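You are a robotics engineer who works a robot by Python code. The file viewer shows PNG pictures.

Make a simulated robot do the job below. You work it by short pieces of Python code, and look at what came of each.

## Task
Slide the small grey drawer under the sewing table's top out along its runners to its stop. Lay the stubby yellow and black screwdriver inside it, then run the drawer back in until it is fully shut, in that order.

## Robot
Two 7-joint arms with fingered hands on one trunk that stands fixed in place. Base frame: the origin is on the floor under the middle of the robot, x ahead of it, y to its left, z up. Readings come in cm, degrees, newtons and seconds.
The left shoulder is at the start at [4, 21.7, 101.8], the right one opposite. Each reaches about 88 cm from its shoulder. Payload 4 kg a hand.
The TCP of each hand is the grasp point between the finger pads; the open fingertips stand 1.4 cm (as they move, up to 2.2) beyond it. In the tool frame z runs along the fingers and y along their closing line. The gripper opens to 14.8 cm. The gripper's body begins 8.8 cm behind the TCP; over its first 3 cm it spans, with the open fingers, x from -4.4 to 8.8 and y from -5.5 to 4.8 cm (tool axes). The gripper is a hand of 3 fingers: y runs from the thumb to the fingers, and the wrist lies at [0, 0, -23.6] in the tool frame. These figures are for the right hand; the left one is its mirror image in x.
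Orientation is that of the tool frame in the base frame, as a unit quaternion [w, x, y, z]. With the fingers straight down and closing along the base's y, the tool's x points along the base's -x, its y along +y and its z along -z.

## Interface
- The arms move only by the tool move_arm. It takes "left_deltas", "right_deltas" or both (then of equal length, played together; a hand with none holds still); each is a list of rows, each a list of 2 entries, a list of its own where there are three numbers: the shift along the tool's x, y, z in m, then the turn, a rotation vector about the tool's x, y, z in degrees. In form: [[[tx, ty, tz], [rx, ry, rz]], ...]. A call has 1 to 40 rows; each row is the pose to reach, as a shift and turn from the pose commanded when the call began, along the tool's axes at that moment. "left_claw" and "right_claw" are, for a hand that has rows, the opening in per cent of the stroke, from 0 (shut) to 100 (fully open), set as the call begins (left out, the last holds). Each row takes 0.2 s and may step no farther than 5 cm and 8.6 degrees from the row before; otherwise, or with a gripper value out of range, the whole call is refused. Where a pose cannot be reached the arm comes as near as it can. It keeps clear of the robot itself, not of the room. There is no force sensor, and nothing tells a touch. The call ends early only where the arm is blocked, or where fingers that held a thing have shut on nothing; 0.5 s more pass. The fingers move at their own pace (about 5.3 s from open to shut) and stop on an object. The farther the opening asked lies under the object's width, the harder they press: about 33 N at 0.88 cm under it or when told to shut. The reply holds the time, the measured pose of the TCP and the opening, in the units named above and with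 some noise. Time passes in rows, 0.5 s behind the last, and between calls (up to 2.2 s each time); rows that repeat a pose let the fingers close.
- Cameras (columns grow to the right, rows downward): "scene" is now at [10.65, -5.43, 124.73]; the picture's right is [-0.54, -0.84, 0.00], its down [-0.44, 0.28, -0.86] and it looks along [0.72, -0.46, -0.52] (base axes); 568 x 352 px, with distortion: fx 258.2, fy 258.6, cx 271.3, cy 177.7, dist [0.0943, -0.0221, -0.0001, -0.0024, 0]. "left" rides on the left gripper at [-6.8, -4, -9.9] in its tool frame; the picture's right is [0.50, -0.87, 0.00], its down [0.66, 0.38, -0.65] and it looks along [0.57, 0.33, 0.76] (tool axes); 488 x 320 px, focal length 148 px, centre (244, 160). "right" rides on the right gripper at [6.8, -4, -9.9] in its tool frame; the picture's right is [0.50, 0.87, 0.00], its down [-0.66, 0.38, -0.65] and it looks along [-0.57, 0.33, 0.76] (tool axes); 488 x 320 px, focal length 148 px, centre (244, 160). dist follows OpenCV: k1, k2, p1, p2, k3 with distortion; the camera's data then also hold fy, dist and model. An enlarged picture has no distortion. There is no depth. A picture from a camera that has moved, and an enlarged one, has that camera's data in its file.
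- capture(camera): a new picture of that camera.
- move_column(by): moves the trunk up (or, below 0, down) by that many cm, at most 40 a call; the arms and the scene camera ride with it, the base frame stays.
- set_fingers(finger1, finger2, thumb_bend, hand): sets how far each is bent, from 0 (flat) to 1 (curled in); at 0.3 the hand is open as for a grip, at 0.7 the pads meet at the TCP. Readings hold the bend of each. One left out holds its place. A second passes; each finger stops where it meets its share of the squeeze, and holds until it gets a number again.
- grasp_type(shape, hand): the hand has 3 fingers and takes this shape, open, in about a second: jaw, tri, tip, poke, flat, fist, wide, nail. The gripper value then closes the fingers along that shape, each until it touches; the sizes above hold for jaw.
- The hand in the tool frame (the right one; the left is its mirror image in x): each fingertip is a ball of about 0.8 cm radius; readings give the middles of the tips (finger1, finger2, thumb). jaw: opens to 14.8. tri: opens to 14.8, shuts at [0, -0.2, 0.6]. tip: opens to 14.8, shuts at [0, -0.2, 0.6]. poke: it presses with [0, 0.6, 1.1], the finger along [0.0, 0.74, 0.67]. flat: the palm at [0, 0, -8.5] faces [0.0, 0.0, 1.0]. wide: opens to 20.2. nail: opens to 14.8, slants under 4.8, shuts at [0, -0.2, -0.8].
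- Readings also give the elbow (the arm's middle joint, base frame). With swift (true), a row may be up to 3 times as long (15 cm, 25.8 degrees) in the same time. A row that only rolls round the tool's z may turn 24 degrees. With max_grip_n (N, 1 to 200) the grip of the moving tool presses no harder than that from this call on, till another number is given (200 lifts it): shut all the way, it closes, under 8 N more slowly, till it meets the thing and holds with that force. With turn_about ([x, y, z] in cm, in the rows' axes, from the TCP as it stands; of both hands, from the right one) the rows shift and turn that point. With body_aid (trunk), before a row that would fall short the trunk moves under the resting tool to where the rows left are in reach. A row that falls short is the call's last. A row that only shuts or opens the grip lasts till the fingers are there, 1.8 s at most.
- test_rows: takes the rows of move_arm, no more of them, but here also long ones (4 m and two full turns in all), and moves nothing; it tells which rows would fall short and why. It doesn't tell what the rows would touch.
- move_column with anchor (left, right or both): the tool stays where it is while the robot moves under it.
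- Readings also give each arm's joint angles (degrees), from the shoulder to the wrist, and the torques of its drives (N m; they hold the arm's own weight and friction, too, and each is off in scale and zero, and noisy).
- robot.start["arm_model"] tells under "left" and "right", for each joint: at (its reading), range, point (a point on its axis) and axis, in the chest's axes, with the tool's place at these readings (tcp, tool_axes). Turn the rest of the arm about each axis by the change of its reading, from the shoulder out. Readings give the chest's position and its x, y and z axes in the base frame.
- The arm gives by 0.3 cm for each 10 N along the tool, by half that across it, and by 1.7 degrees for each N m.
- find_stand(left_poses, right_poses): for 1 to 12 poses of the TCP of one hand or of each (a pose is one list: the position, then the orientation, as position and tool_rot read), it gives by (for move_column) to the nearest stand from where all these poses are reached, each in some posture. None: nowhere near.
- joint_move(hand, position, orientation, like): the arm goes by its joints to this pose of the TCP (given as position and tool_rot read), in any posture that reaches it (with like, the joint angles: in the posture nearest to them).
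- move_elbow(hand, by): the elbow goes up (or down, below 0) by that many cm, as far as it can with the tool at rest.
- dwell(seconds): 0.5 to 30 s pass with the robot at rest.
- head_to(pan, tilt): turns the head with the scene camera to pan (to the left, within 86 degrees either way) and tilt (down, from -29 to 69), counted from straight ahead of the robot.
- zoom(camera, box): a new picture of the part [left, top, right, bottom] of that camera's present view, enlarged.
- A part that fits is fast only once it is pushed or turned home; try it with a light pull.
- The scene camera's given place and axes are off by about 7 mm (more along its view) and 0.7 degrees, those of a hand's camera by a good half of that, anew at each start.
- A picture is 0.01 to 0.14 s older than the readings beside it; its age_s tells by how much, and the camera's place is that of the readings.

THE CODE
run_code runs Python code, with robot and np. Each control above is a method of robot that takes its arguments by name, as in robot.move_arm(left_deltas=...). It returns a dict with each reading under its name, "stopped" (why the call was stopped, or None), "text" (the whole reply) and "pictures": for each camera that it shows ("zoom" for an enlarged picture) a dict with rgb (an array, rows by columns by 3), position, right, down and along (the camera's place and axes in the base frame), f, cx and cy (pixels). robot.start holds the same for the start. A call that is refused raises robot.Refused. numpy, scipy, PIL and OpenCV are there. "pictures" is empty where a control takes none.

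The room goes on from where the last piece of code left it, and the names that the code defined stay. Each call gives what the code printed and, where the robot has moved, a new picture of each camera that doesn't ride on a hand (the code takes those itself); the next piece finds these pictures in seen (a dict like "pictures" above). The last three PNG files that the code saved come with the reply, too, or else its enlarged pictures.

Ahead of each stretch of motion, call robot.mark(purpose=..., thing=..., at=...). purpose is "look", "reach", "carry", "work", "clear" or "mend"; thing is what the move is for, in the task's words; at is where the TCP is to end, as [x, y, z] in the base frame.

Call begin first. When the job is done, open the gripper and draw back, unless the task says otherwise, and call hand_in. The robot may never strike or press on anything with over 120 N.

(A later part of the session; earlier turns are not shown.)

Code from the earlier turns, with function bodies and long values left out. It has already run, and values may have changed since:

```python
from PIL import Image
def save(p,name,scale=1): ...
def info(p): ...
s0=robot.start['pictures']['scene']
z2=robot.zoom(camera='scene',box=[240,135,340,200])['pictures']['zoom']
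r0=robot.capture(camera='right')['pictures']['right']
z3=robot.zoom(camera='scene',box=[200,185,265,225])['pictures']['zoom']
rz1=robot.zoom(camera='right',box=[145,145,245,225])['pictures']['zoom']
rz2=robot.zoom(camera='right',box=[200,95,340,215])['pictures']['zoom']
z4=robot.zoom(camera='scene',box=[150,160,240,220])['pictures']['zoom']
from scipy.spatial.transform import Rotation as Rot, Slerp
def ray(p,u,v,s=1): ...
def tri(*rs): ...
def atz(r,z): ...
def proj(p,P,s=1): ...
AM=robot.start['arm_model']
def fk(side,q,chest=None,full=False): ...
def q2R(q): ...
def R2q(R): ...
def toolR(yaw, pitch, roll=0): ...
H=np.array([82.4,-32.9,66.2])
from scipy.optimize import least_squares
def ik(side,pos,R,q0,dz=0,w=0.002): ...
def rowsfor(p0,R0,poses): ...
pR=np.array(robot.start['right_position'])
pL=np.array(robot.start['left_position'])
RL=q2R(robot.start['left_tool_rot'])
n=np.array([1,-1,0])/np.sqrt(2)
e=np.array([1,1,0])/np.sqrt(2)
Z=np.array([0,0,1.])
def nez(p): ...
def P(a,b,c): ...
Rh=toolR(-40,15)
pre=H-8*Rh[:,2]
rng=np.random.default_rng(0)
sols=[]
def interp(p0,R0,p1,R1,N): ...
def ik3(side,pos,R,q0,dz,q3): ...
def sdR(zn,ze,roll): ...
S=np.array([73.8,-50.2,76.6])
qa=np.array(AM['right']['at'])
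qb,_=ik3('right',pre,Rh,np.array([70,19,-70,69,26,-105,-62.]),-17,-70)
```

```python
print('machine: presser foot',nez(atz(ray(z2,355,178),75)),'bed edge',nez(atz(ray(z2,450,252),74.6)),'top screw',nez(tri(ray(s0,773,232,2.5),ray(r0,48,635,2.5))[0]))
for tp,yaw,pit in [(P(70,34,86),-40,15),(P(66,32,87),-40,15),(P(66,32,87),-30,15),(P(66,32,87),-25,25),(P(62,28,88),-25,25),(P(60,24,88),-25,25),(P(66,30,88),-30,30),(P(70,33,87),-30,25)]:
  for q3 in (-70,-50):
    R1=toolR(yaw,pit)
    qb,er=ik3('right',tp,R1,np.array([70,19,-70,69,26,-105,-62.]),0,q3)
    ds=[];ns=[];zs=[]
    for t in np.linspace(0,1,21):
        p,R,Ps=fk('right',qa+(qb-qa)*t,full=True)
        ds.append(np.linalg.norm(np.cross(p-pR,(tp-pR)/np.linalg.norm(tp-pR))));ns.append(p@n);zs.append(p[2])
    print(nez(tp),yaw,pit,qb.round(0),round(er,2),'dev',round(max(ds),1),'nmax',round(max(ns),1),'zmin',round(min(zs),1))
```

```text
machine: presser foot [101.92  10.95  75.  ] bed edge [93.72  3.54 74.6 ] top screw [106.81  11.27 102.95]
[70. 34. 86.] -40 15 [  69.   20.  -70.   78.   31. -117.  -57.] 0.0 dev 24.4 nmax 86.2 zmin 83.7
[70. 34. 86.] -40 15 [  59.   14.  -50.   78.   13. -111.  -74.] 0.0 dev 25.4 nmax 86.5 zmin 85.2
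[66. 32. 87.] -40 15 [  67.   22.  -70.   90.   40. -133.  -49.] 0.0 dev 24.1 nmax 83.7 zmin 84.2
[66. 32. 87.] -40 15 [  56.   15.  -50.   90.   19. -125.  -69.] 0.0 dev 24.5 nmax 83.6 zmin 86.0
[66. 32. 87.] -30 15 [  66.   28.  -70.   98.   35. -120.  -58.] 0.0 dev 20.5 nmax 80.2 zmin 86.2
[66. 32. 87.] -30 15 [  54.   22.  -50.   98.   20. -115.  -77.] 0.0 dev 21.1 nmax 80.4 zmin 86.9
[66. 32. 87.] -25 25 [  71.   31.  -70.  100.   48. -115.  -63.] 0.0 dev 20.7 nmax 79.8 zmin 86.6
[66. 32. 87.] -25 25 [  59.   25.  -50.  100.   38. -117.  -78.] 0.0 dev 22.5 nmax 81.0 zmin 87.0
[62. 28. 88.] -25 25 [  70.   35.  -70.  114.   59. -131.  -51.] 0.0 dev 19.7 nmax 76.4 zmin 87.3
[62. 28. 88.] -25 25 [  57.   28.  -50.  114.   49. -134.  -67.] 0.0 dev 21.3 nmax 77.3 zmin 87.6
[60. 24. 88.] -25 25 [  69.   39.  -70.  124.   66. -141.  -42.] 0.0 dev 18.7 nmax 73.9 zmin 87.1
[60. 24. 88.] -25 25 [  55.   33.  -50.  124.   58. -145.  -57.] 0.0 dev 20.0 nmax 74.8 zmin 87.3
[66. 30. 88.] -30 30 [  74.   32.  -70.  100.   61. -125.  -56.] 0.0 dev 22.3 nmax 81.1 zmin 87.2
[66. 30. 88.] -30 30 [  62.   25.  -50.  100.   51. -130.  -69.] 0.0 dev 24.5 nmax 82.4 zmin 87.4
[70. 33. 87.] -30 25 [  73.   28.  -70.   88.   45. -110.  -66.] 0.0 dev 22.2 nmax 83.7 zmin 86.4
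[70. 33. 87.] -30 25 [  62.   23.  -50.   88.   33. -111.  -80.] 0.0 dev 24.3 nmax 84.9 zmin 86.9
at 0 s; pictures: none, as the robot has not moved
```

```python
def ease(N):
    t=np.linspace(0,1,N+1)[1:]; return (1-np.cos(np.pi*t))/2
def line(p0,R0,p1,R1,N):
    sl=Slerp([0,1],Rot.from_matrix([R0,R1]))
    return [(p0+(p1-p0)*t,sl(min(t,1)).as_matrix()) for t in ease(N)]
def show(r,side='right'):
    p=np.array(r[side+'_position']);R=q2R(r[side+'_tool_rot'])
    print('t',r['clock'],'stopped',r['stopped'],'pos',p,'nez',nez(p),'z',R[:,2],'w',r[side+'_gripper_width'])
    print('  q',r[side+'_joint angles'],'tau',r[side+'_joint torques'],'elbow',r[side+'_elbow'],'chest',r['chest position'])
    print('  tips',r[side+'_fingertips'],'bend',r[side+'_bend'])
pL1=np.array([42,22,95.7])
robot.mark(purpose='clear',thing='path of the small grey drawer',at=list(pL1))
rows=rowsfor(pL,RL,line(pL,RL,pL1,RL,11))
r=robot.move_arm(left_deltas=rows,right_deltas=[[[0,0,0],[0,0,0]]]*len(rows),right_claw=36)
show(r,'left');show(r)
st=P(66,33,87);Rst=toolR(-27,15)
qb,_=ik3('right',st,Rst,np.array([70,19,-70,69,26,-105,-62.]),0,-72)
robot.mark(purpose='reach',thing='small grey drawer',at=list(map(float,st)))
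r=robot.joint_move(hand='right',position=list(map(float,st)),orientation=R2q(Rst),like=list(map(float,qb)))
print(r['text'])
```

```text
t 3.6 stopped None pos [41.97 22.12 95.63] nez [14.04 45.32 95.63] z [-0.  0. -1.] w 14.78
  q [120.2, 46.4, -96.9, 112.0, -105.4, 118.7, -64.4] tau [13.36, -2.49, 6.59, -1.45, -0.1, 0.02, 0.16] elbow [27.73, 46.2, 115.22] chest [0.35, -0.01, 101.76]
  tips [[-7.1, 4.11, 0.62], [7.08, 4.11, 0.6], [-0.01, -8.19, 0.57]] bend [0.3, 0.3, 0.3]
t 3.6 stopped None pos [ 34.18 -39.39 104.45] nez [ 52.02  -3.68 104.45] z [-0.  0. -1.] w 5.35
  q [-1.5, 130.8, 17.4, 107.3, -82.0, 109.2, 79.3] tau [8.75, 8.41, 4.08, -2.75, -0.07, 0.19, 0.0] elbow [7.32, -48.53, 126.4] chest [0.35, -0.01, 101.76]
  tips [[3.04, 1.67, 0.54], [-3.0, 1.71, 0.54], [-0.02, -3.5, 0.56]] bend [0.56, 0.56, 0.56]
clock: 9.6
left_position: [42.09, 22.24, 95.82]
left_tool_rot: [-0.001, -0.002, 1.0, 0.0]
left_gripper_width: 14.78
left_shape: jaw
left_bend: [0.3, 0.3, 0.3]
left_fingertips: [[-7.1, 4.11, 0.62], [7.08, 4.11, 0.6], [-0.01, -8.19, 0.57]]
left_joint angles: [120.4, 46.6, -96.9, 112.2, -105.3, 118.8, -64.4]
left_joint torques: [12.87, -3.39, 6.5, -1.46, -0.09, 0.02, 0.21]
left_elbow: [27.64, 46.28, 114.95]
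right_position: [69.96, -23.31, 86.98]
right_tool_rot: [0.318, -0.416, 0.676, -0.519]
right_gripper_width: 5.37
right_shape: jaw
right_bend: [0.56, 0.56, 0.56]
right_fingertips: [[3.04, 1.67, 0.54], [-3.0, 1.71, 0.54], [-0.02, -3.5, 0.56]]
right_joint angles: [66.2, 28.7, -69.7, 99.0, 33.3, -115.6, -61.7]
right_joint torques: [22.72, 1.06, 5.34, 1.35, -0.98, -0.19, -0.07]
right_elbow: [34.91, -36.84, 89.19]
trunk travel left (down, up): [-18.7, 31.9]
chest position: [0.41, 0.13, 101.64]
chest axes: [[1.0, 0.0, -0.0046], [0.0, 1.0, -0.0004], [0.0046, 0.0004, 1.0]]
head pan, tilt: [-32.4, 30.9]
at 10 s; pictures: scene
```

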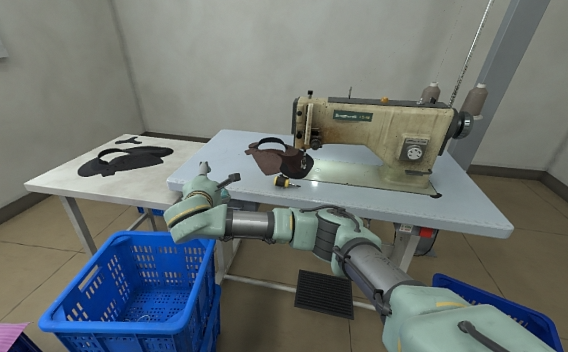

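```python
r1=robot.capture(camera='right')['pictures']['right']; save(r1,'r1.png',2.5); print(info(r1))
def zoomat(cam,pic,Pt,w):
    u,v=proj(pic,Pt); Hh,Ww=pic['rgb'].shape[:2]; h=w*Hh/Ww
    l=float(np.clip(u-w/2,0,Ww-w)); t=float(np.clip(v-h/2,0,Hh-h))
    return robot.zoom(camera=cam,box=[int(l),int(t),int(l+w),int(t+h)])['pictures']['zoom']
r1s=zoomat('right',r1,S,90); save(r1s,'r1s.png',2)
robot.mark(purpose='reach',thing='small grey drawer',at=list(map(float,st-17*Z)))
r=robot.move_column(by=-17); show(r)
r2=robot.capture(camera='right')['pictures']['right']; save(r2,'r2.png',2.5); print(info(r2))
```

```text
{'position': array([ 59.28, -25.41,  93.37]), 'right': array([-0.43, -0.35, -0.84]), 'down': array([-0.36,  0.91, -0.2 ]), 'along': array([ 0.83,  0.21, -0.51]), 'f': 147.7, 'cx': 244.0, 'cy': 160.0, 'age_s': 0.029}
t 12.4 stopped None pos [ 69.99 -23.3   70.03] nez [65.97 33.01 70.03] z [ 0.86 -0.44 -0.26] w 5.37
  q [66.4, 28.6, -70.0, 98.7, 33.2, -115.3, -61.6] tau [21.64, 1.1, 5.25, 0.97, -1.24, -0.06, 0.03] elbow [34.88, -36.67, 72.29] chest [0.36, 0.12, 84.64]
  tips [[3.04, 1.67, 0.54], [-3.0, 1.71, 0.54], [-0.02, -3.5, 0.56]] bend [0.56, 0.56, 0.56]
{'position': array([ 59.12, -25.55,  76.47]), 'right': array([-0.43, -0.34, -0.84]), 'down': array([-0.36,  0.91, -0.19]), 'along': array([ 0.83,  0.22, -0.51]), 'f': 147.7, 'cx': 244.0, 'cy': 160.0, 'age_s': 0.037}
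at 12 s; pictures: scene, r1.png, r1s.png, r2.png
```

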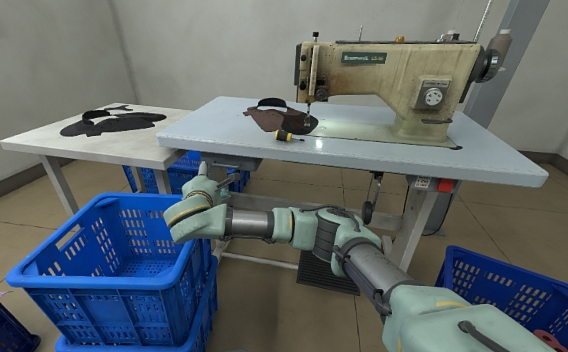

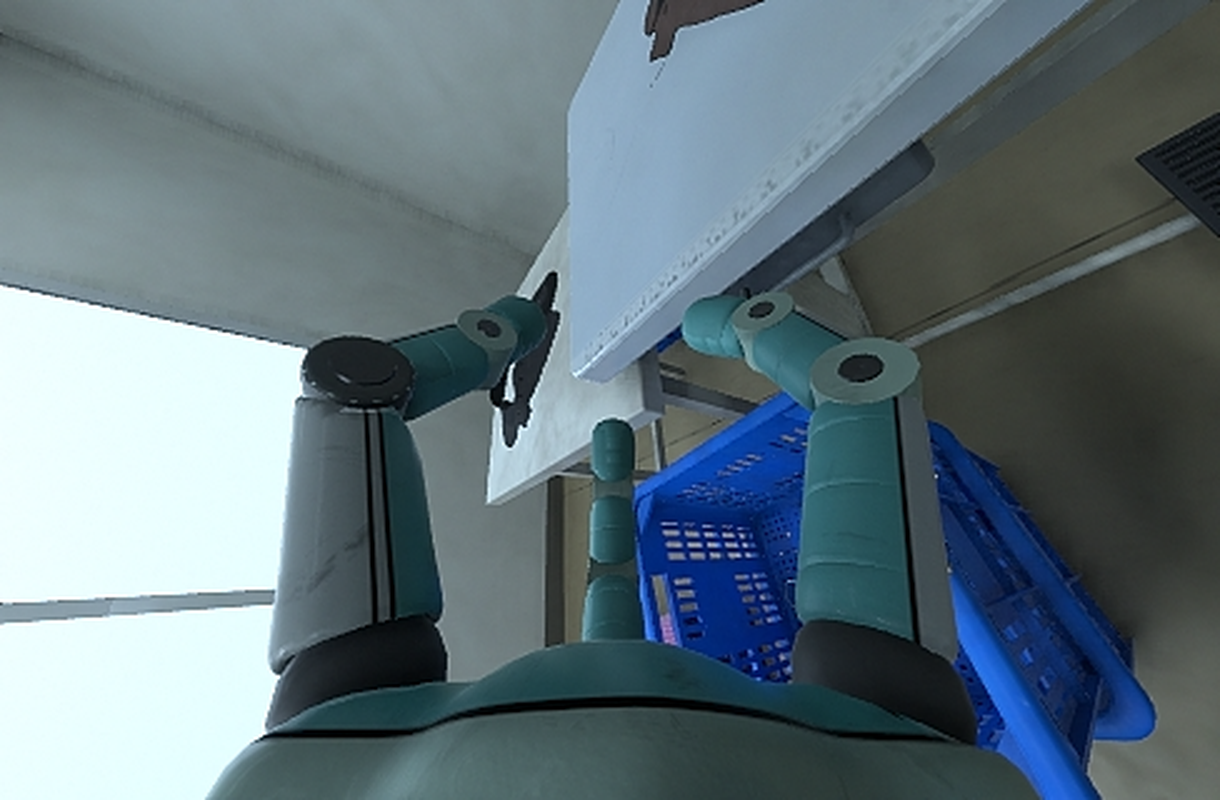

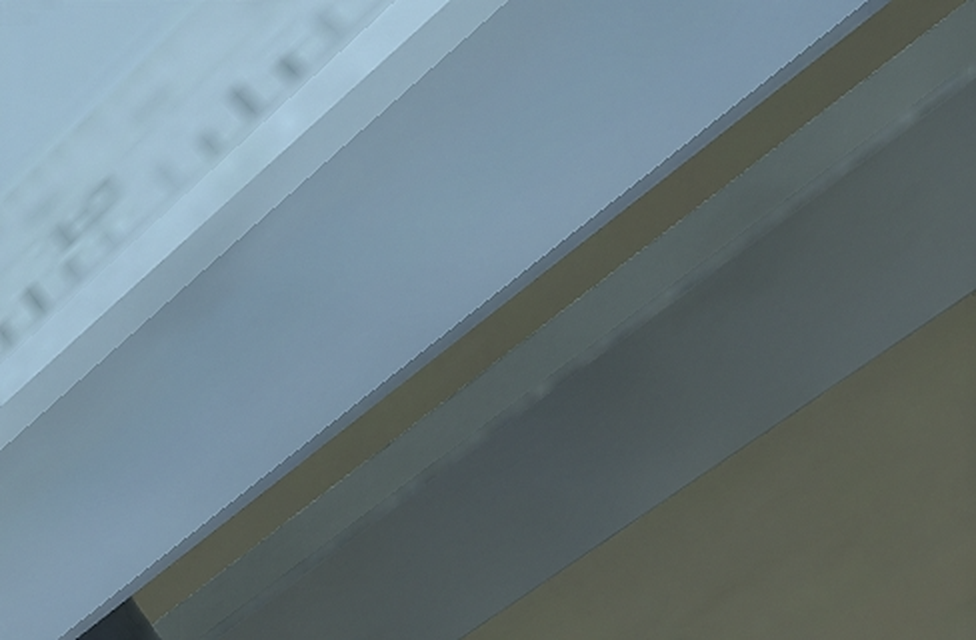

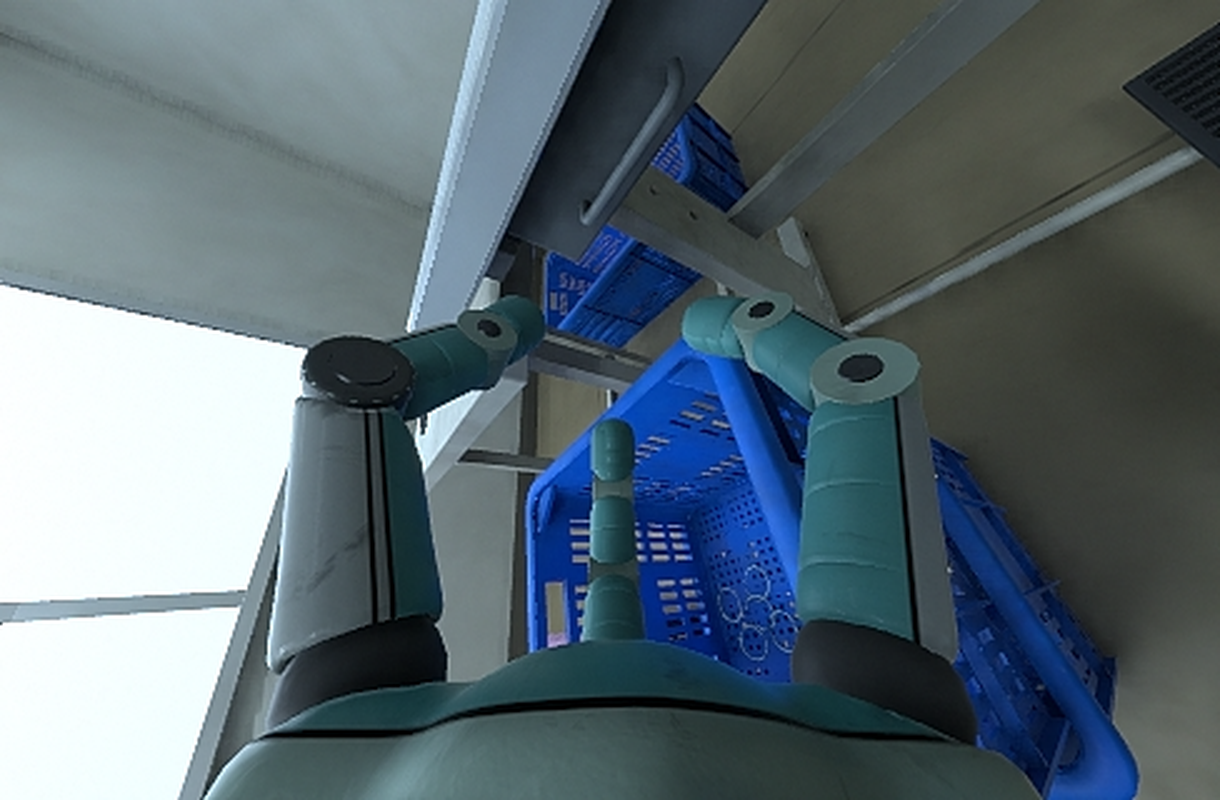

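```python
s2=seen['scene']
r2h=zoomat('right',r2,H,150); save(r2h,'r2h.png',2.5)
s2h=zoomat('scene',s2,H,95); save(s2h,'s2h.png',2)
s2s=zoomat('scene',s2,S,70); save(s2s,'s2s.png',2)
for Pt in ([87.07,-30.95,66.16],[80.83,-37.49,66.02],[85.63,-29.95,66.21],[79.43,-35.97,66.33]):
    print(proj(r2h,Pt,2.5),proj(s2h,Pt,2),proj(r1,Pt,2.5))
```

```text
[489.33 517.04] [431.3  309.39] [742.03 301.17]
[759.82 125.16] [738.92 344.29] [834.67 232.34]
[497.29 560.04] [416.72 337.37] [748.24 313.31]
[758.95 187.78] [711.14 369.35] [840.1  250.23]
at 12 s; pictures: r2h.png, s2h.png, s2s.png
```

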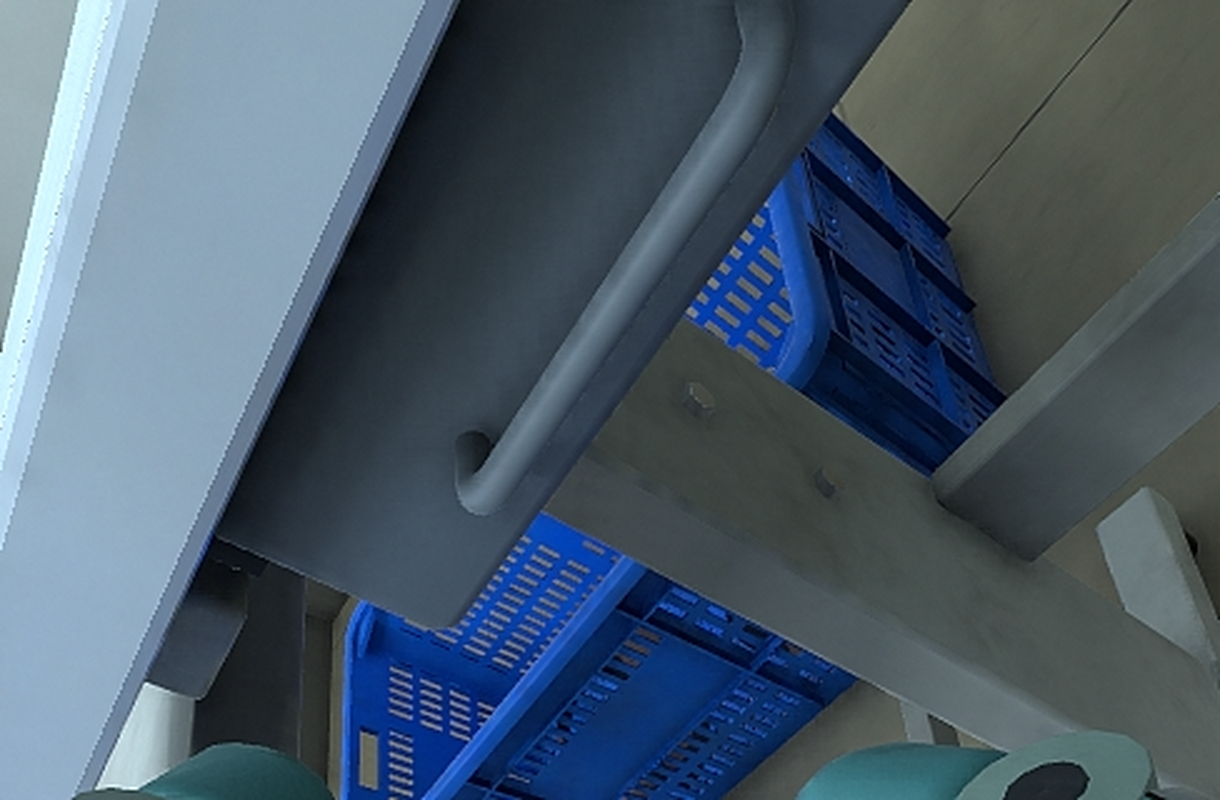

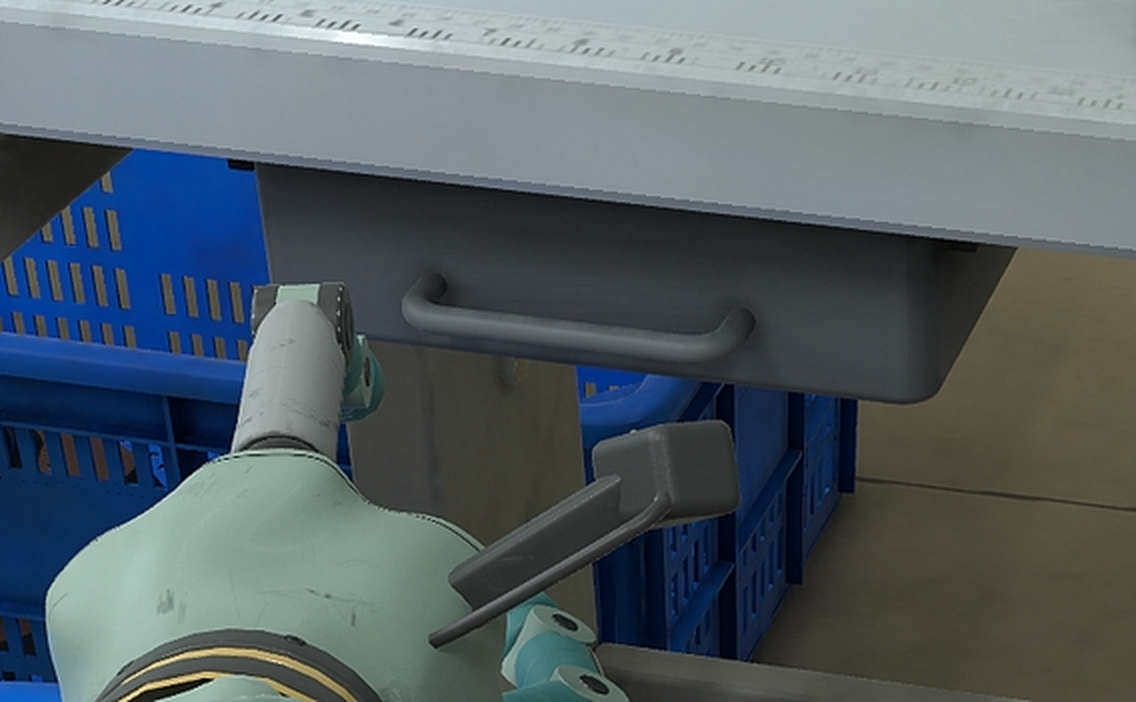

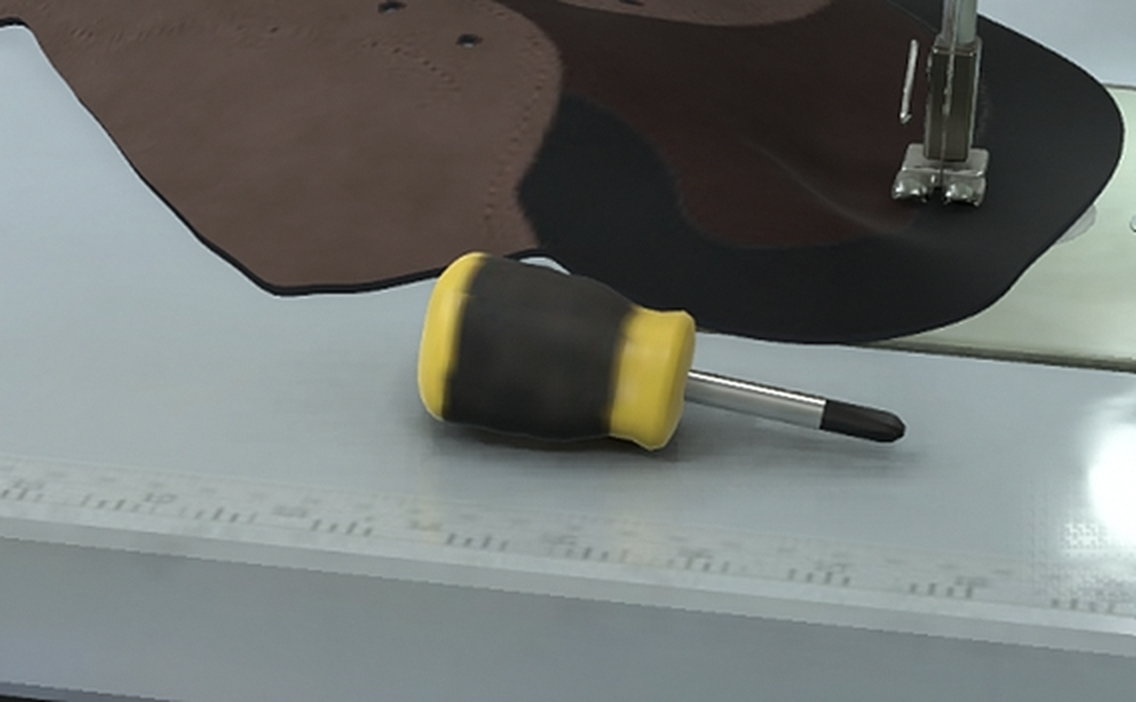

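```python
r2g=robot.zoom(camera='right',box=[180,5,330,103])['pictures']['zoom']; save(r2g,'r2g.png',2.5)
r2f=robot.zoom(camera='right',box=[165,100,325,205])['pictures']['zoom']; save(r2f,'r2f.png',2.5)
im=Image.fromarray(r1['rgb']).crop((220,40,400,170)).resize((1260,910),Image.BICUBIC); im=Image.fromarray((255*(np.array(im)/255.)**0.7).astype('uint8')); im.save('r1c.png')
pc=np.array(r['right_position']);Rc=q2R(r['right_tool_rot'])
for t in r['right_fingertips']: print(proj(r2f,pc+Rc@np.array(t),2.5))
print(Rc.T@(r2f['position']-pc))
```

```text
[876.49 244.65]
[598.99 580.2 ]
[316.89 249.01]
[  6.92  -3.95 -10.06]
at 12 s; pictures: r2g.png, r2f.png, r1c.png
```

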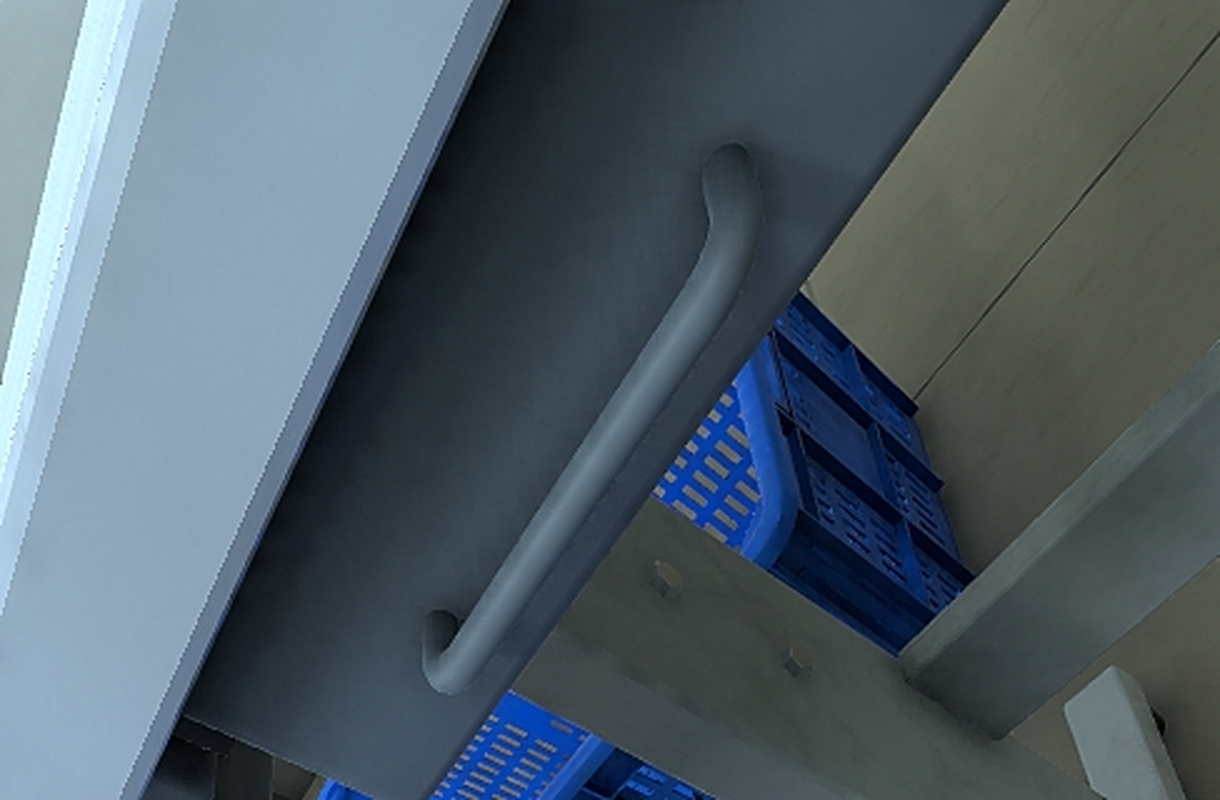

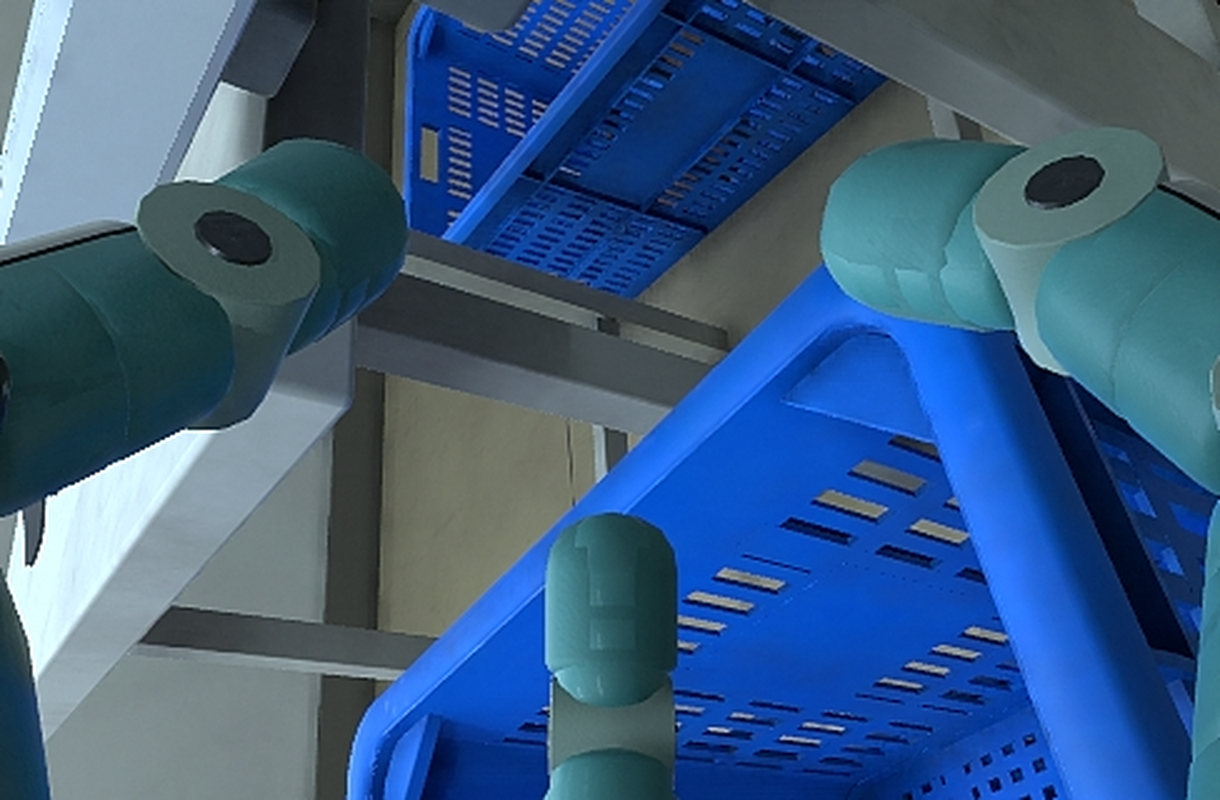

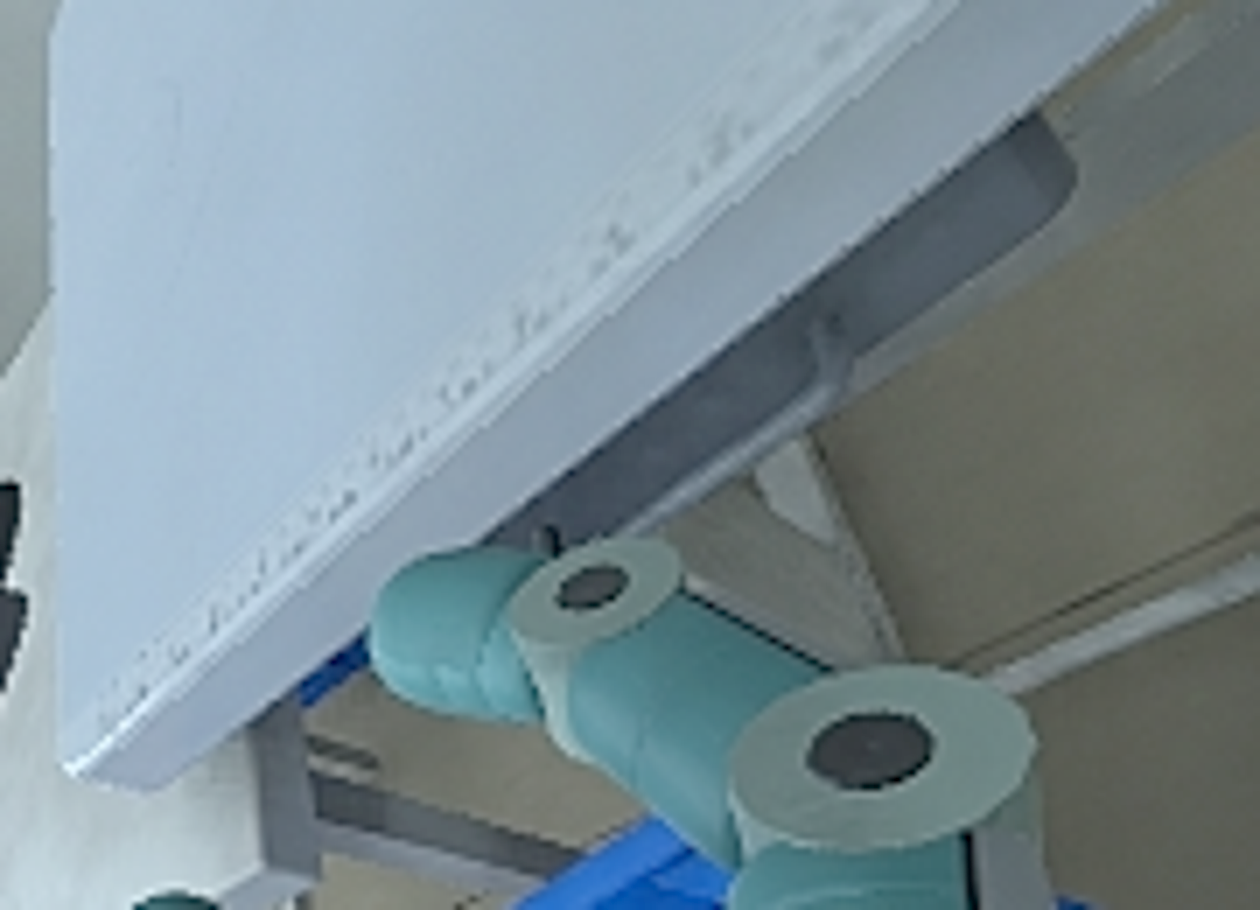

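```python
def c1(u,v): return (220+(u+.5)/7-.5,40+(v+.5)/7-.5,1)
OBS={
'rootL':[('s','s0',z3,326,310,2),('r','r0',rz1,722,388,2.5),('r','r2',r2g,441,626,2.5),('s','s2',s2h,430,285,2),('r','r1',r1,*c1(545,537))],
'rootR':[('s','s0',z3,733,368,2),('r','r0',rz1,636,265,2.5),('r','r2',r2g,728,168,2.5),('s','s2',s2h,739,322,2),('r','r1',r1,*c1(825,325))],
'cornB':[('s','s0',z4,263,348,2),('r','r0',rz1,886,655,2.5),('r','r1',r1,*c1(150,789))],
'cornT':[('s','s0',z4,240,240,2),('r','r0',rz1,876,714,2.5),('r','r1',r1,*c1(70,768))],
'pedal':[('s','s0',s0,737,766,2.5),('r','r0',r0,487,217,2.5),('r','r1',r1,1137,157,2.5),('r','r2',r2,1124,87,2.5)],
'pedal2':[('s','s0',s0,885,798,2.5),('r','r0',r0,428,89,2.5)],
'tip':[('s','s0',z2,341,278,1),('r','r0',rz1,184,65,2.5),('s','s2',s2s,905,430,2)],
'leath':[('s','s0',z2,153,217,1),('r','r0',rz1,294,352,2.5),('s','s2',s2s,278,295,2)],
'bolt':[('s','s0',z3,441,460,2),('r','r2',r2g,667,579,2.5)],
'side':[('r','r0',rz1,943,556,2.5),('r','r1',r1,*c1(264,864)),('s','s2',s2,163,161,1)],
}
del OBS['side']
camT=dict(position=np.array([6.8,-4,-9.9]),right=np.array([.5,.866,0]),down=np.array([-.656,.379,-.653]),along=np.array([-.566,.327,.757]),f=r2f['f'],cx=r2f['cx'],cy=r2f['cy'])
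FT=[([3.04,1.67,.54],900,222),([-3,1.71,.54],612,572),([-.02,-3.5,.56],325,222)]
def corr(p,x):
    A=np.c_[p['right'],p['down'],p['along']]; B=A@Rot.from_rotvec(np.radians(x[3:6])).as_matrix()
    q=dict(p); q['position']=np.array(p['position'])+A@x[:3]; q['right'],q['down'],q['along']=B.T; return q
def BA(extra=None):
    names=list(OBS); views=sorted({o[1] for v in OBS.values() for o in v})
    X0=np.array([tri(*[ray(*o[2:]) for o in OBS[k]])[0] for k in names])
    def unpack(x): return {'s':x[:6],'r':x[6:12]},{v:x[12+6*i:18+6*i] for i,v in enumerate(views)},dict(zip(names,x[12+6*len(views):].reshape(-1,3)))
    def f(x):
        C,V,X=unpack(x); res=[C['s']/[.5,.5,.8,.5,.5,.5],C['r']/[.28,.28,.4,.28,.28,.28]]
        for v in views: res.append(V[v]/[.07,.07,.07,.1,.1,.1])
        for k in names:
            for c,v,p,u,w,s in OBS[k]:
                o,d=ray(corr(p,C[c]+V[v]),u,w,s); D=np.linalg.norm(X[k]-o)
                res.append(np.cross(X[k]-o,d)/np.hypot(.08,D*.7/p['f']))
        for t,u,w in FT:
            o,d=ray(corr(camT,C['r']),u,w,2.5); res.append(np.cross(np.array(t)-o,d)/.13)
        res.append([(X['rootL'][2]-X['rootR'][2])/.05])
        if extra: res.append(extra(X))
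        return np.concatenate(res)
    s=least_squares(f,np.r_[np.zeros(12+6*len(views)),X0.ravel()],loss='soft_l1')
    C,V,X=unpack(s.x); print('cost',s.cost,C)
    for k in names: print(k,X[k],nez(X[k]))
    return C,V,X
C,V,X=BA()
print(V)
```

```text
cost 115.37816716813857 {'s': array([-0.17,  0.45, -0.23,  0.45,  0.67, -0.51]), 'r': array([-0.05,  0.17,  0.09, -0.39, -0.19,  0.18])}
rootL [ 85.92 -31.43  67.38] [82.98 38.53 67.38]
rootR [ 79.58 -37.83  67.38] [83.02 29.52 67.38]
cornB [ 96.26 -17.38  72.26] [80.36 55.78 72.26]
cornT [ 96.56 -17.45  75.84] [80.62 55.94 75.84]
pedal [ 86.56 -74.79 -27.77] [114.09   8.32 -27.77]
pedal2 [ 49.55 -77.45   6.97] [ 89.8  -19.73   6.97]
tip [ 67.45 -54.41  76.8 ] [86.17  9.22 76.8 ]
leath [ 81.29 -48.94  76.05] [92.08 22.87 76.05]
bolt [ 85.16 -33.67  63.08] [84.02 36.41 63.08]
{'r0': array([-0.01, -0.  , -0.  ,  0.01, -0.06, -0.03]), 'r1': array([ 0.03, -0.03, -0.02,  0.02,  0.06,  0.03]), 'r2': array([-0.04,  0.04,  0.02, -0.07, -0.03,  0.03]), 's0': array([-0.01,  0.01,  0.  , -0.01,  0.01,  0.  ]), 's2': array([ 0.  , -0.01, -0.01,  0.02,  0.01, -0.02])}
at 12 s; pictures: none, as the robot has not moved
```

```python
OBS['pedal']=[('s','s0',s0,737,766,2.5),('r','r0',r0,487,217,2.5)]
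OBS['pedal3']=[('s','s0',s0,749,674,2.5),('r','r0',r0,417,238,2.5),('r','r1',r1,1137,157,2.5),('r','r2',r2,1124,87,2.5)]
OBS['bolt']=[('s','s0',z3,441,460,2),('r','r2',r2g,797,660,2.5)]
C,V,X=BA()
def cs(p): return corr(p,C['s'])
def cr(p): return corr(p,C['r'])
def atplane(r,nv,c): o,d=r; return o+d*(c-o@nv)/(d@nv)
zh=X['rootL'][2]
print('bar r2',nez(atz(ray(cr(r2g),490,605,2.5),zh)),nez(atz(ray(cr(r2g),672,345,2.5),zh)))
print('bar r1',nez(atz(ray(cr(r1),*c1(660,513)),zh)),nez(atz(ray(cr(r1),*c1(790,422)),zh)))
print('bar s0',nez(atz(ray(cs(z3),380,375,2),zh)),nez(atz(ray(cs(z3),640,414,2),zh)))
print('bar r0',nez(atz(ray(cr(rz1),690,279,2.5),zh)),nez(atz(ray(cr(rz1),742,360,2.5),zh)))
print('table lower edge',nez(atz(ray(cr(r2g),506,0,2.5),X['cornB'][2])),nez(atz(ray(cr(r2g),183,710,2.5),X['cornB'][2])),nez(atz(ray(cs(s0),1262,595,2.5),X['cornB'][2])))
nf=X['rootL']@n
print('drawer front corners',nez(atplane(ray(cs(s2h),925,402,2),n,nf)),nez(atplane(ray(cr(r2h),452,630,2.5),n,nf)))
```

```text
cost 7.098774858503513 {'s': array([-0.22, -0.03, -0.25,  0.13,  0.65, -0.4 ]), 'r': array([-0.05,  0.16,  0.12, -0.39, -0.17,  0.03])}
rootL [ 85.87 -31.35  67.44] [82.88 38.55 67.44]
rootR [ 79.53 -37.74  67.44] [82.92 29.55 67.44]
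cornB [ 96.22 -17.29  72.31] [80.26 55.81 72.31]
cornT [ 96.5  -17.37  75.92] [80.52 55.95 75.92]
pedal [ 69.53 -58.45   4.77] [90.49  7.84  4.77]
pedal2 [ 49.91 -78.06   5.19] [ 90.49 -19.91   5.19]
tip [ 67.46 -54.33  76.81] [86.11  9.28 76.81]
leath [ 81.25 -48.84  76.06] [91.99 22.92 76.06]
bolt [109.28 -42.45  43.1 ] [107.29  47.25  43.1 ]
pedal3 [ 85.14 -73.99   4.81] [112.52   7.88   4.81]
bar r2 [81.28 36.59 67.44] [80.93 31.12 67.44]
bar r1 [80.86 35.18 67.44] [80.87 31.3  67.44]
bar s0 [81.04 36.6  67.44] [81.02 30.96 67.44]
bar r0 [80.94 31.08 67.44] [80.99 36.88 67.44]
table lower edge [78.55 28.58 72.31] [78.48 39.52 72.31] [ 80.31 -48.4   72.31]
drawer front corners [82.88 24.32 65.63] [82.88 43.09 65.4 ]
at 12 s; pictures: none, as the robot has not moved
```

```python
cmd=[st-17*Z,Rst]
def bez(pts,R0,R1,N,rot_end=1.0,rot_start=0.0):
    from math import comb
    sl=Slerp([0,1],Rot.from_matrix([R0,R1])); k=len(pts)-1; out=[]
    for t,u in zip(ease(N),np.linspace(0,1,N+1)[1:]):
        w=np.clip((u-rot_start)/(rot_end-rot_start),0,1); w=(1-np.cos(np.pi*w))/2
        out.append((sum(comb(k,i)*t**i*(1-t)**(k-i)*np.asarray(p) for i,p in enumerate(pts)),sl(min(1,w)).as_matrix()))
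    return out
def test(poses): return robot.test_rows(right_deltas=rowsfor(cmd[0],cmd[1],poses))['text']
def go(poses,**kw):
    global cmd
    t=test(poses)
    if not t.startswith('every row'): print('NOT MOVED:',t); raise RuntimeError('short')
    r=robot.move_arm(right_deltas=rowsfor(cmd[0],cmd[1],poses),**kw)
    cmd=[np.array(poses[-1][0]),poses[-1][1]]
    show(r); print('  err nez',nez(np.array(r['right_position'])-cmd[0]),'rot err',Rot.from_matrix(cmd[1].T@q2R(r['right_tool_rot'])).as_rotvec(degrees=True))
    if r['stopped']: print(r['text'])
    return r
Rh=toolR(-41,9)
BAR=P(80.95,34.05,67.44)
G=BAR+0.35*Rh[:,1]
pre=G-4*n
robot.mark(purpose='reach',thing='small grey drawer',at=list(map(float,G)))
r=go(bez([cmd[0],pre-4*n,pre],cmd[1],Rh,8))
r3=robot.capture(camera='right')['pictures']['right']; save(r3,'r3.png',2.5)
r3h=zoomat('right',r3,BAR,220); save(r3h,'r3h.png',2.5)
print(proj(cr(r3h),X['rootL'],2.5),proj(cr(r3h),X['rootR'],2.5),proj(cr(r3h),BAR,2.5))
```

```text
t 15.2 stopped None pos [ 78.57 -30.33  66.85] nez [77.   34.11 66.85] z [ 0.74 -0.65 -0.16] w 5.37
  q [70.4, 19.1, -76.5, 61.0, 18.6, -97.3, -58.2] tau [25.27, 0.89, 4.03, 0.95, -1.24, -0.07, -0.06] elbow [37.68, -30.75, 73.53] chest [0.39, 0.13, 84.64]
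  tips [[3.04, 1.67, 0.54], [-3.0, 1.71, 0.54], [-0.02, -3.5, 0.56]] bend [0.56, 0.56, 0.56]
  err nez [ 0.11  0.06 -0.24] rot err [0.03 0.14 0.27]
[524.02 485.95] [741.63 111.18] [621.03 387.69]
at 15 s; pictures: scene, r3.png, r3h.png
```

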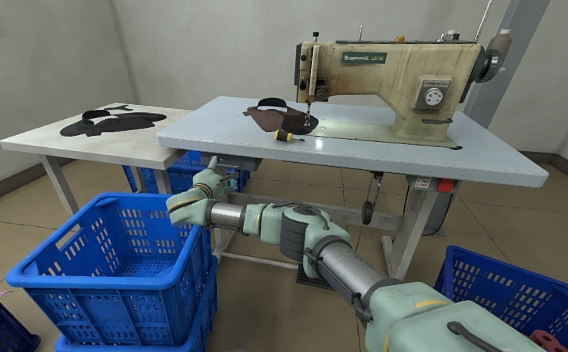

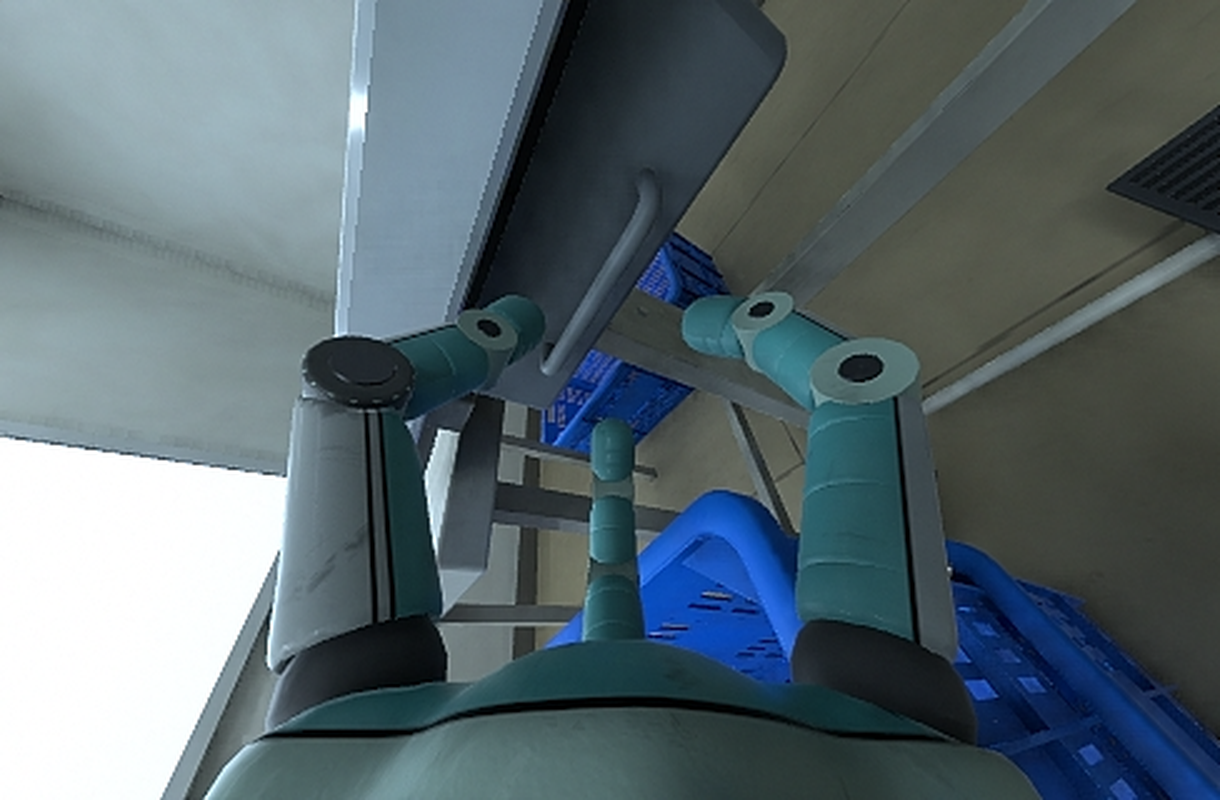

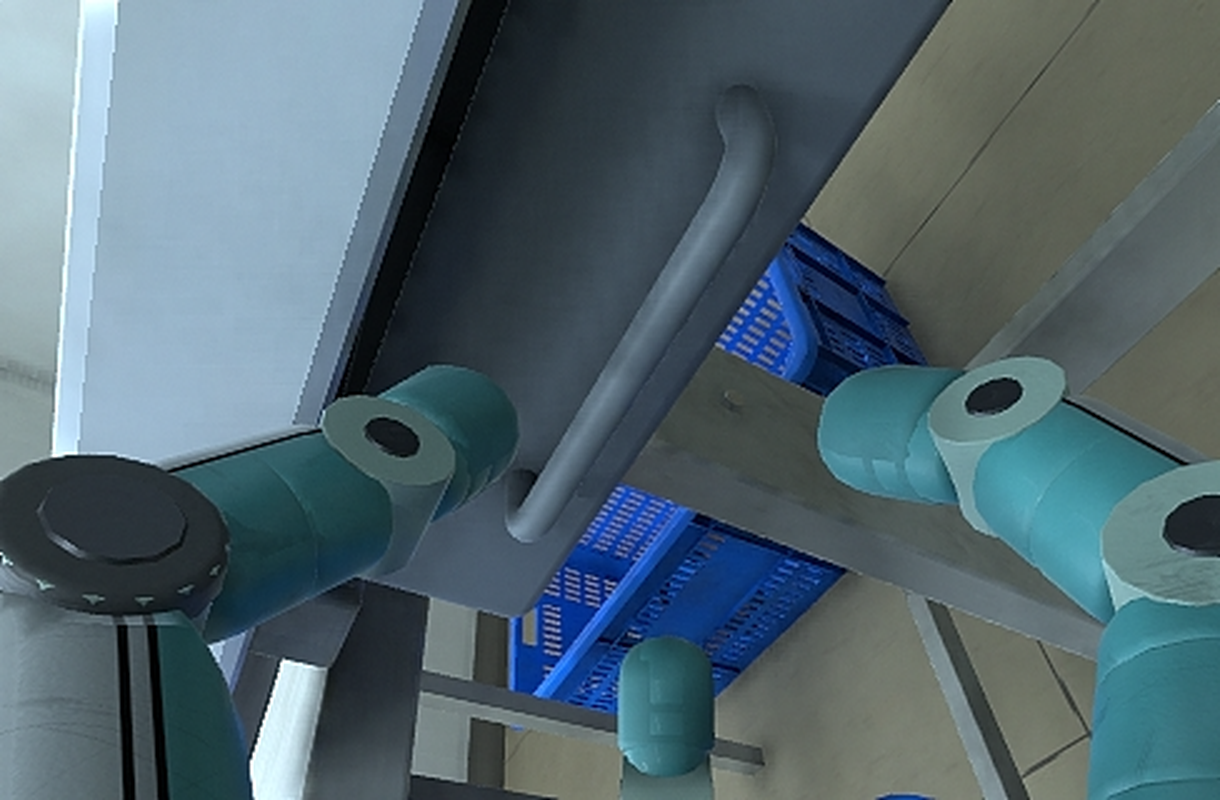

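```python
def toolcam(p): 
    q=dict(camT); q.update(f=p['f'],cx=p['cx'],cy=p['cy']); return corr(q,C['r'])
ex=np.array([1.,0,0])
for xs in (0.8,1.0):
    print('distal joint',atplane(ray(toolcam(r3h),392,436,2.5),ex,xs),'rim',atplane(ray(toolcam(r3h),325,412,2.5),ex,xs),'knuckle',atplane(ray(toolcam(r3h),113,520,2.5),ex,xs+.1),'rim',atplane(ray(toolcam(r3h),110,457,2.5),ex,xs+.1))
    print(' open: distal',atplane(ray(toolcam(r0),337,262,2.5),ex,xs),'knuckle',atplane(ray(toolcam(r0),309,364,2.5),ex,xs+.1))
# table edge lines from two views (n,z)
def nzline(obs):
    A=[];b=[]
    for p,u,v,s in obs:
        o,d=ray(p,u,v,s); m=np.array([d[2],-(d@n)]); m/=np.linalg.norm(m); A.append(m); b.append(m@[o@n,o[2]])
    return np.linalg.lstsq(np.array(A),np.array(b),rcond=None)[0]
print('face bottom',nzline([(cr(r3h),370,180,2.5),(cr(r2g),378,215,2.5),(cr(r1s),500,288,2)]))
print('face top',nzline([(cr(r3h),101,200,2.5),(cr(r2g),118,200,2.5),(cr(r1s),260,217,2)]))
print('chamfer bottom',nzline([(cr(r3h),395,190,2.5),(cr(r2g),408,215,2.5),(cr(r1s),500,305,2)]))
print('drawer top',nez(atplane(ray(cr(r3h),440,190,2.5),n,82.9)))
```

```text
distal joint [ 0.8  -4.26 -1.49] rim [ 0.8  -5.01 -1.61] knuckle [ 0.9  -5.91 -4.43] rim [ 0.9  -6.26 -3.73]
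 open: distal [ 0.8  -7.75 -1.59] knuckle [ 0.9  -6.56 -4.82]
distal joint [ 1.   -4.25 -1.78] rim [ 1.   -4.97 -1.89] knuckle [ 1.1  -5.84 -4.62] rim [ 1.1  -6.18 -3.94]
 open: distal [ 1.   -7.62 -1.88] knuckle [ 1.1  -6.47 -5.  ]
face bottom [79.83 72.4 ]
face top [79.86 75.39]
chamfer bottom [79.96 72.05]
drawer top [82.9  33.05 71.34]
at 15 s; pictures: none, as the robot has not moved
```

```python
for a,b in [((528,592),(290,480)),((452,818),(680,348)),((108,812),(772,618))]:
    t=tri(ray(cs(s0),*a,2.5),ray(cr(rz2),*b,2.5)); print('crate',nez(t[0]),t[1])
s3=seen['scene']; W=cmd[0]-23.6*Rh[:,2]
s3w=zoomat('scene',s3,W,130); save(s3w,'s3w.png',2); print(proj(cs(s3w),W,2),'px per cm',2*s3w['f']/((W-s3w['position'])@s3w['along']))
def axes(side,q):
    m=AM[side]; R=np.eye(3); out=[]
    for i in range(7):
        a=np.array(m['axis'][i]);a=a/np.linalg.norm(a); out.append(R@a); R=R@Rot.from_rotvec(a*np.radians(q[i]-m['at'][i])).as_matrix()
    return np.array(out)
q=np.array(r['right_joint angles']); print(axes('right',q)[4:])
Rh2=toolR(-41,2)
for d in (0,10,20,25):
    q,er=ik3('right',G-d*n,Rh2,q,-17,-76); print(d,q.round(0),er.round(2),axes('right',q)[5],nez(G-d*n-23.6*Rh2[:,2]))
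print(test([(G,Rh2)]+[(G-d*n,Rh2) for d in (5,10,15,20,23,26,29)]))
```

```text
crate [76.52 39.92 56.17] [0.2 0.2]
crate [44.33 33.66 57.39] [0. 0.]
crate [39.22 68.01 56.41] [0.03 0.03]
[543.06 355.36] px per cm 38.19217367970202
[[ 0.76  0.64 -0.05]
 [ 0.75 -0.06  0.66]
 [ 0.74 -0.65 -0.15]]
0 [ 70.  15. -76.  45.   3. -83. -58.] 0.0 [ 0.69 -0.    0.72] [57.37 32.4  67.92]
10 [  65.   18.  -76.   71.   14. -112.  -51.] 0.0 [0.75 0.07 0.66] [47.37 32.4  67.92]
20 [  61.   15.  -76.   86.   25. -138.  -40.] 0.0 [0.82 0.16 0.55] [37.37 32.4  67.92]
25 [  59.   11.  -76.   91.   33. -153.  -32.] 0.0 [0.87 0.22 0.44] [32.37 32.4  67.92]
every row is in reach
right fingertips at the last pose, as now bent (base frame): [[59.2, -15.2, 65.3], [63.1, -10.7, 65.3], [61.3, -13.1, 70.5]]
at 15 s; pictures: scene, s3w.png
```

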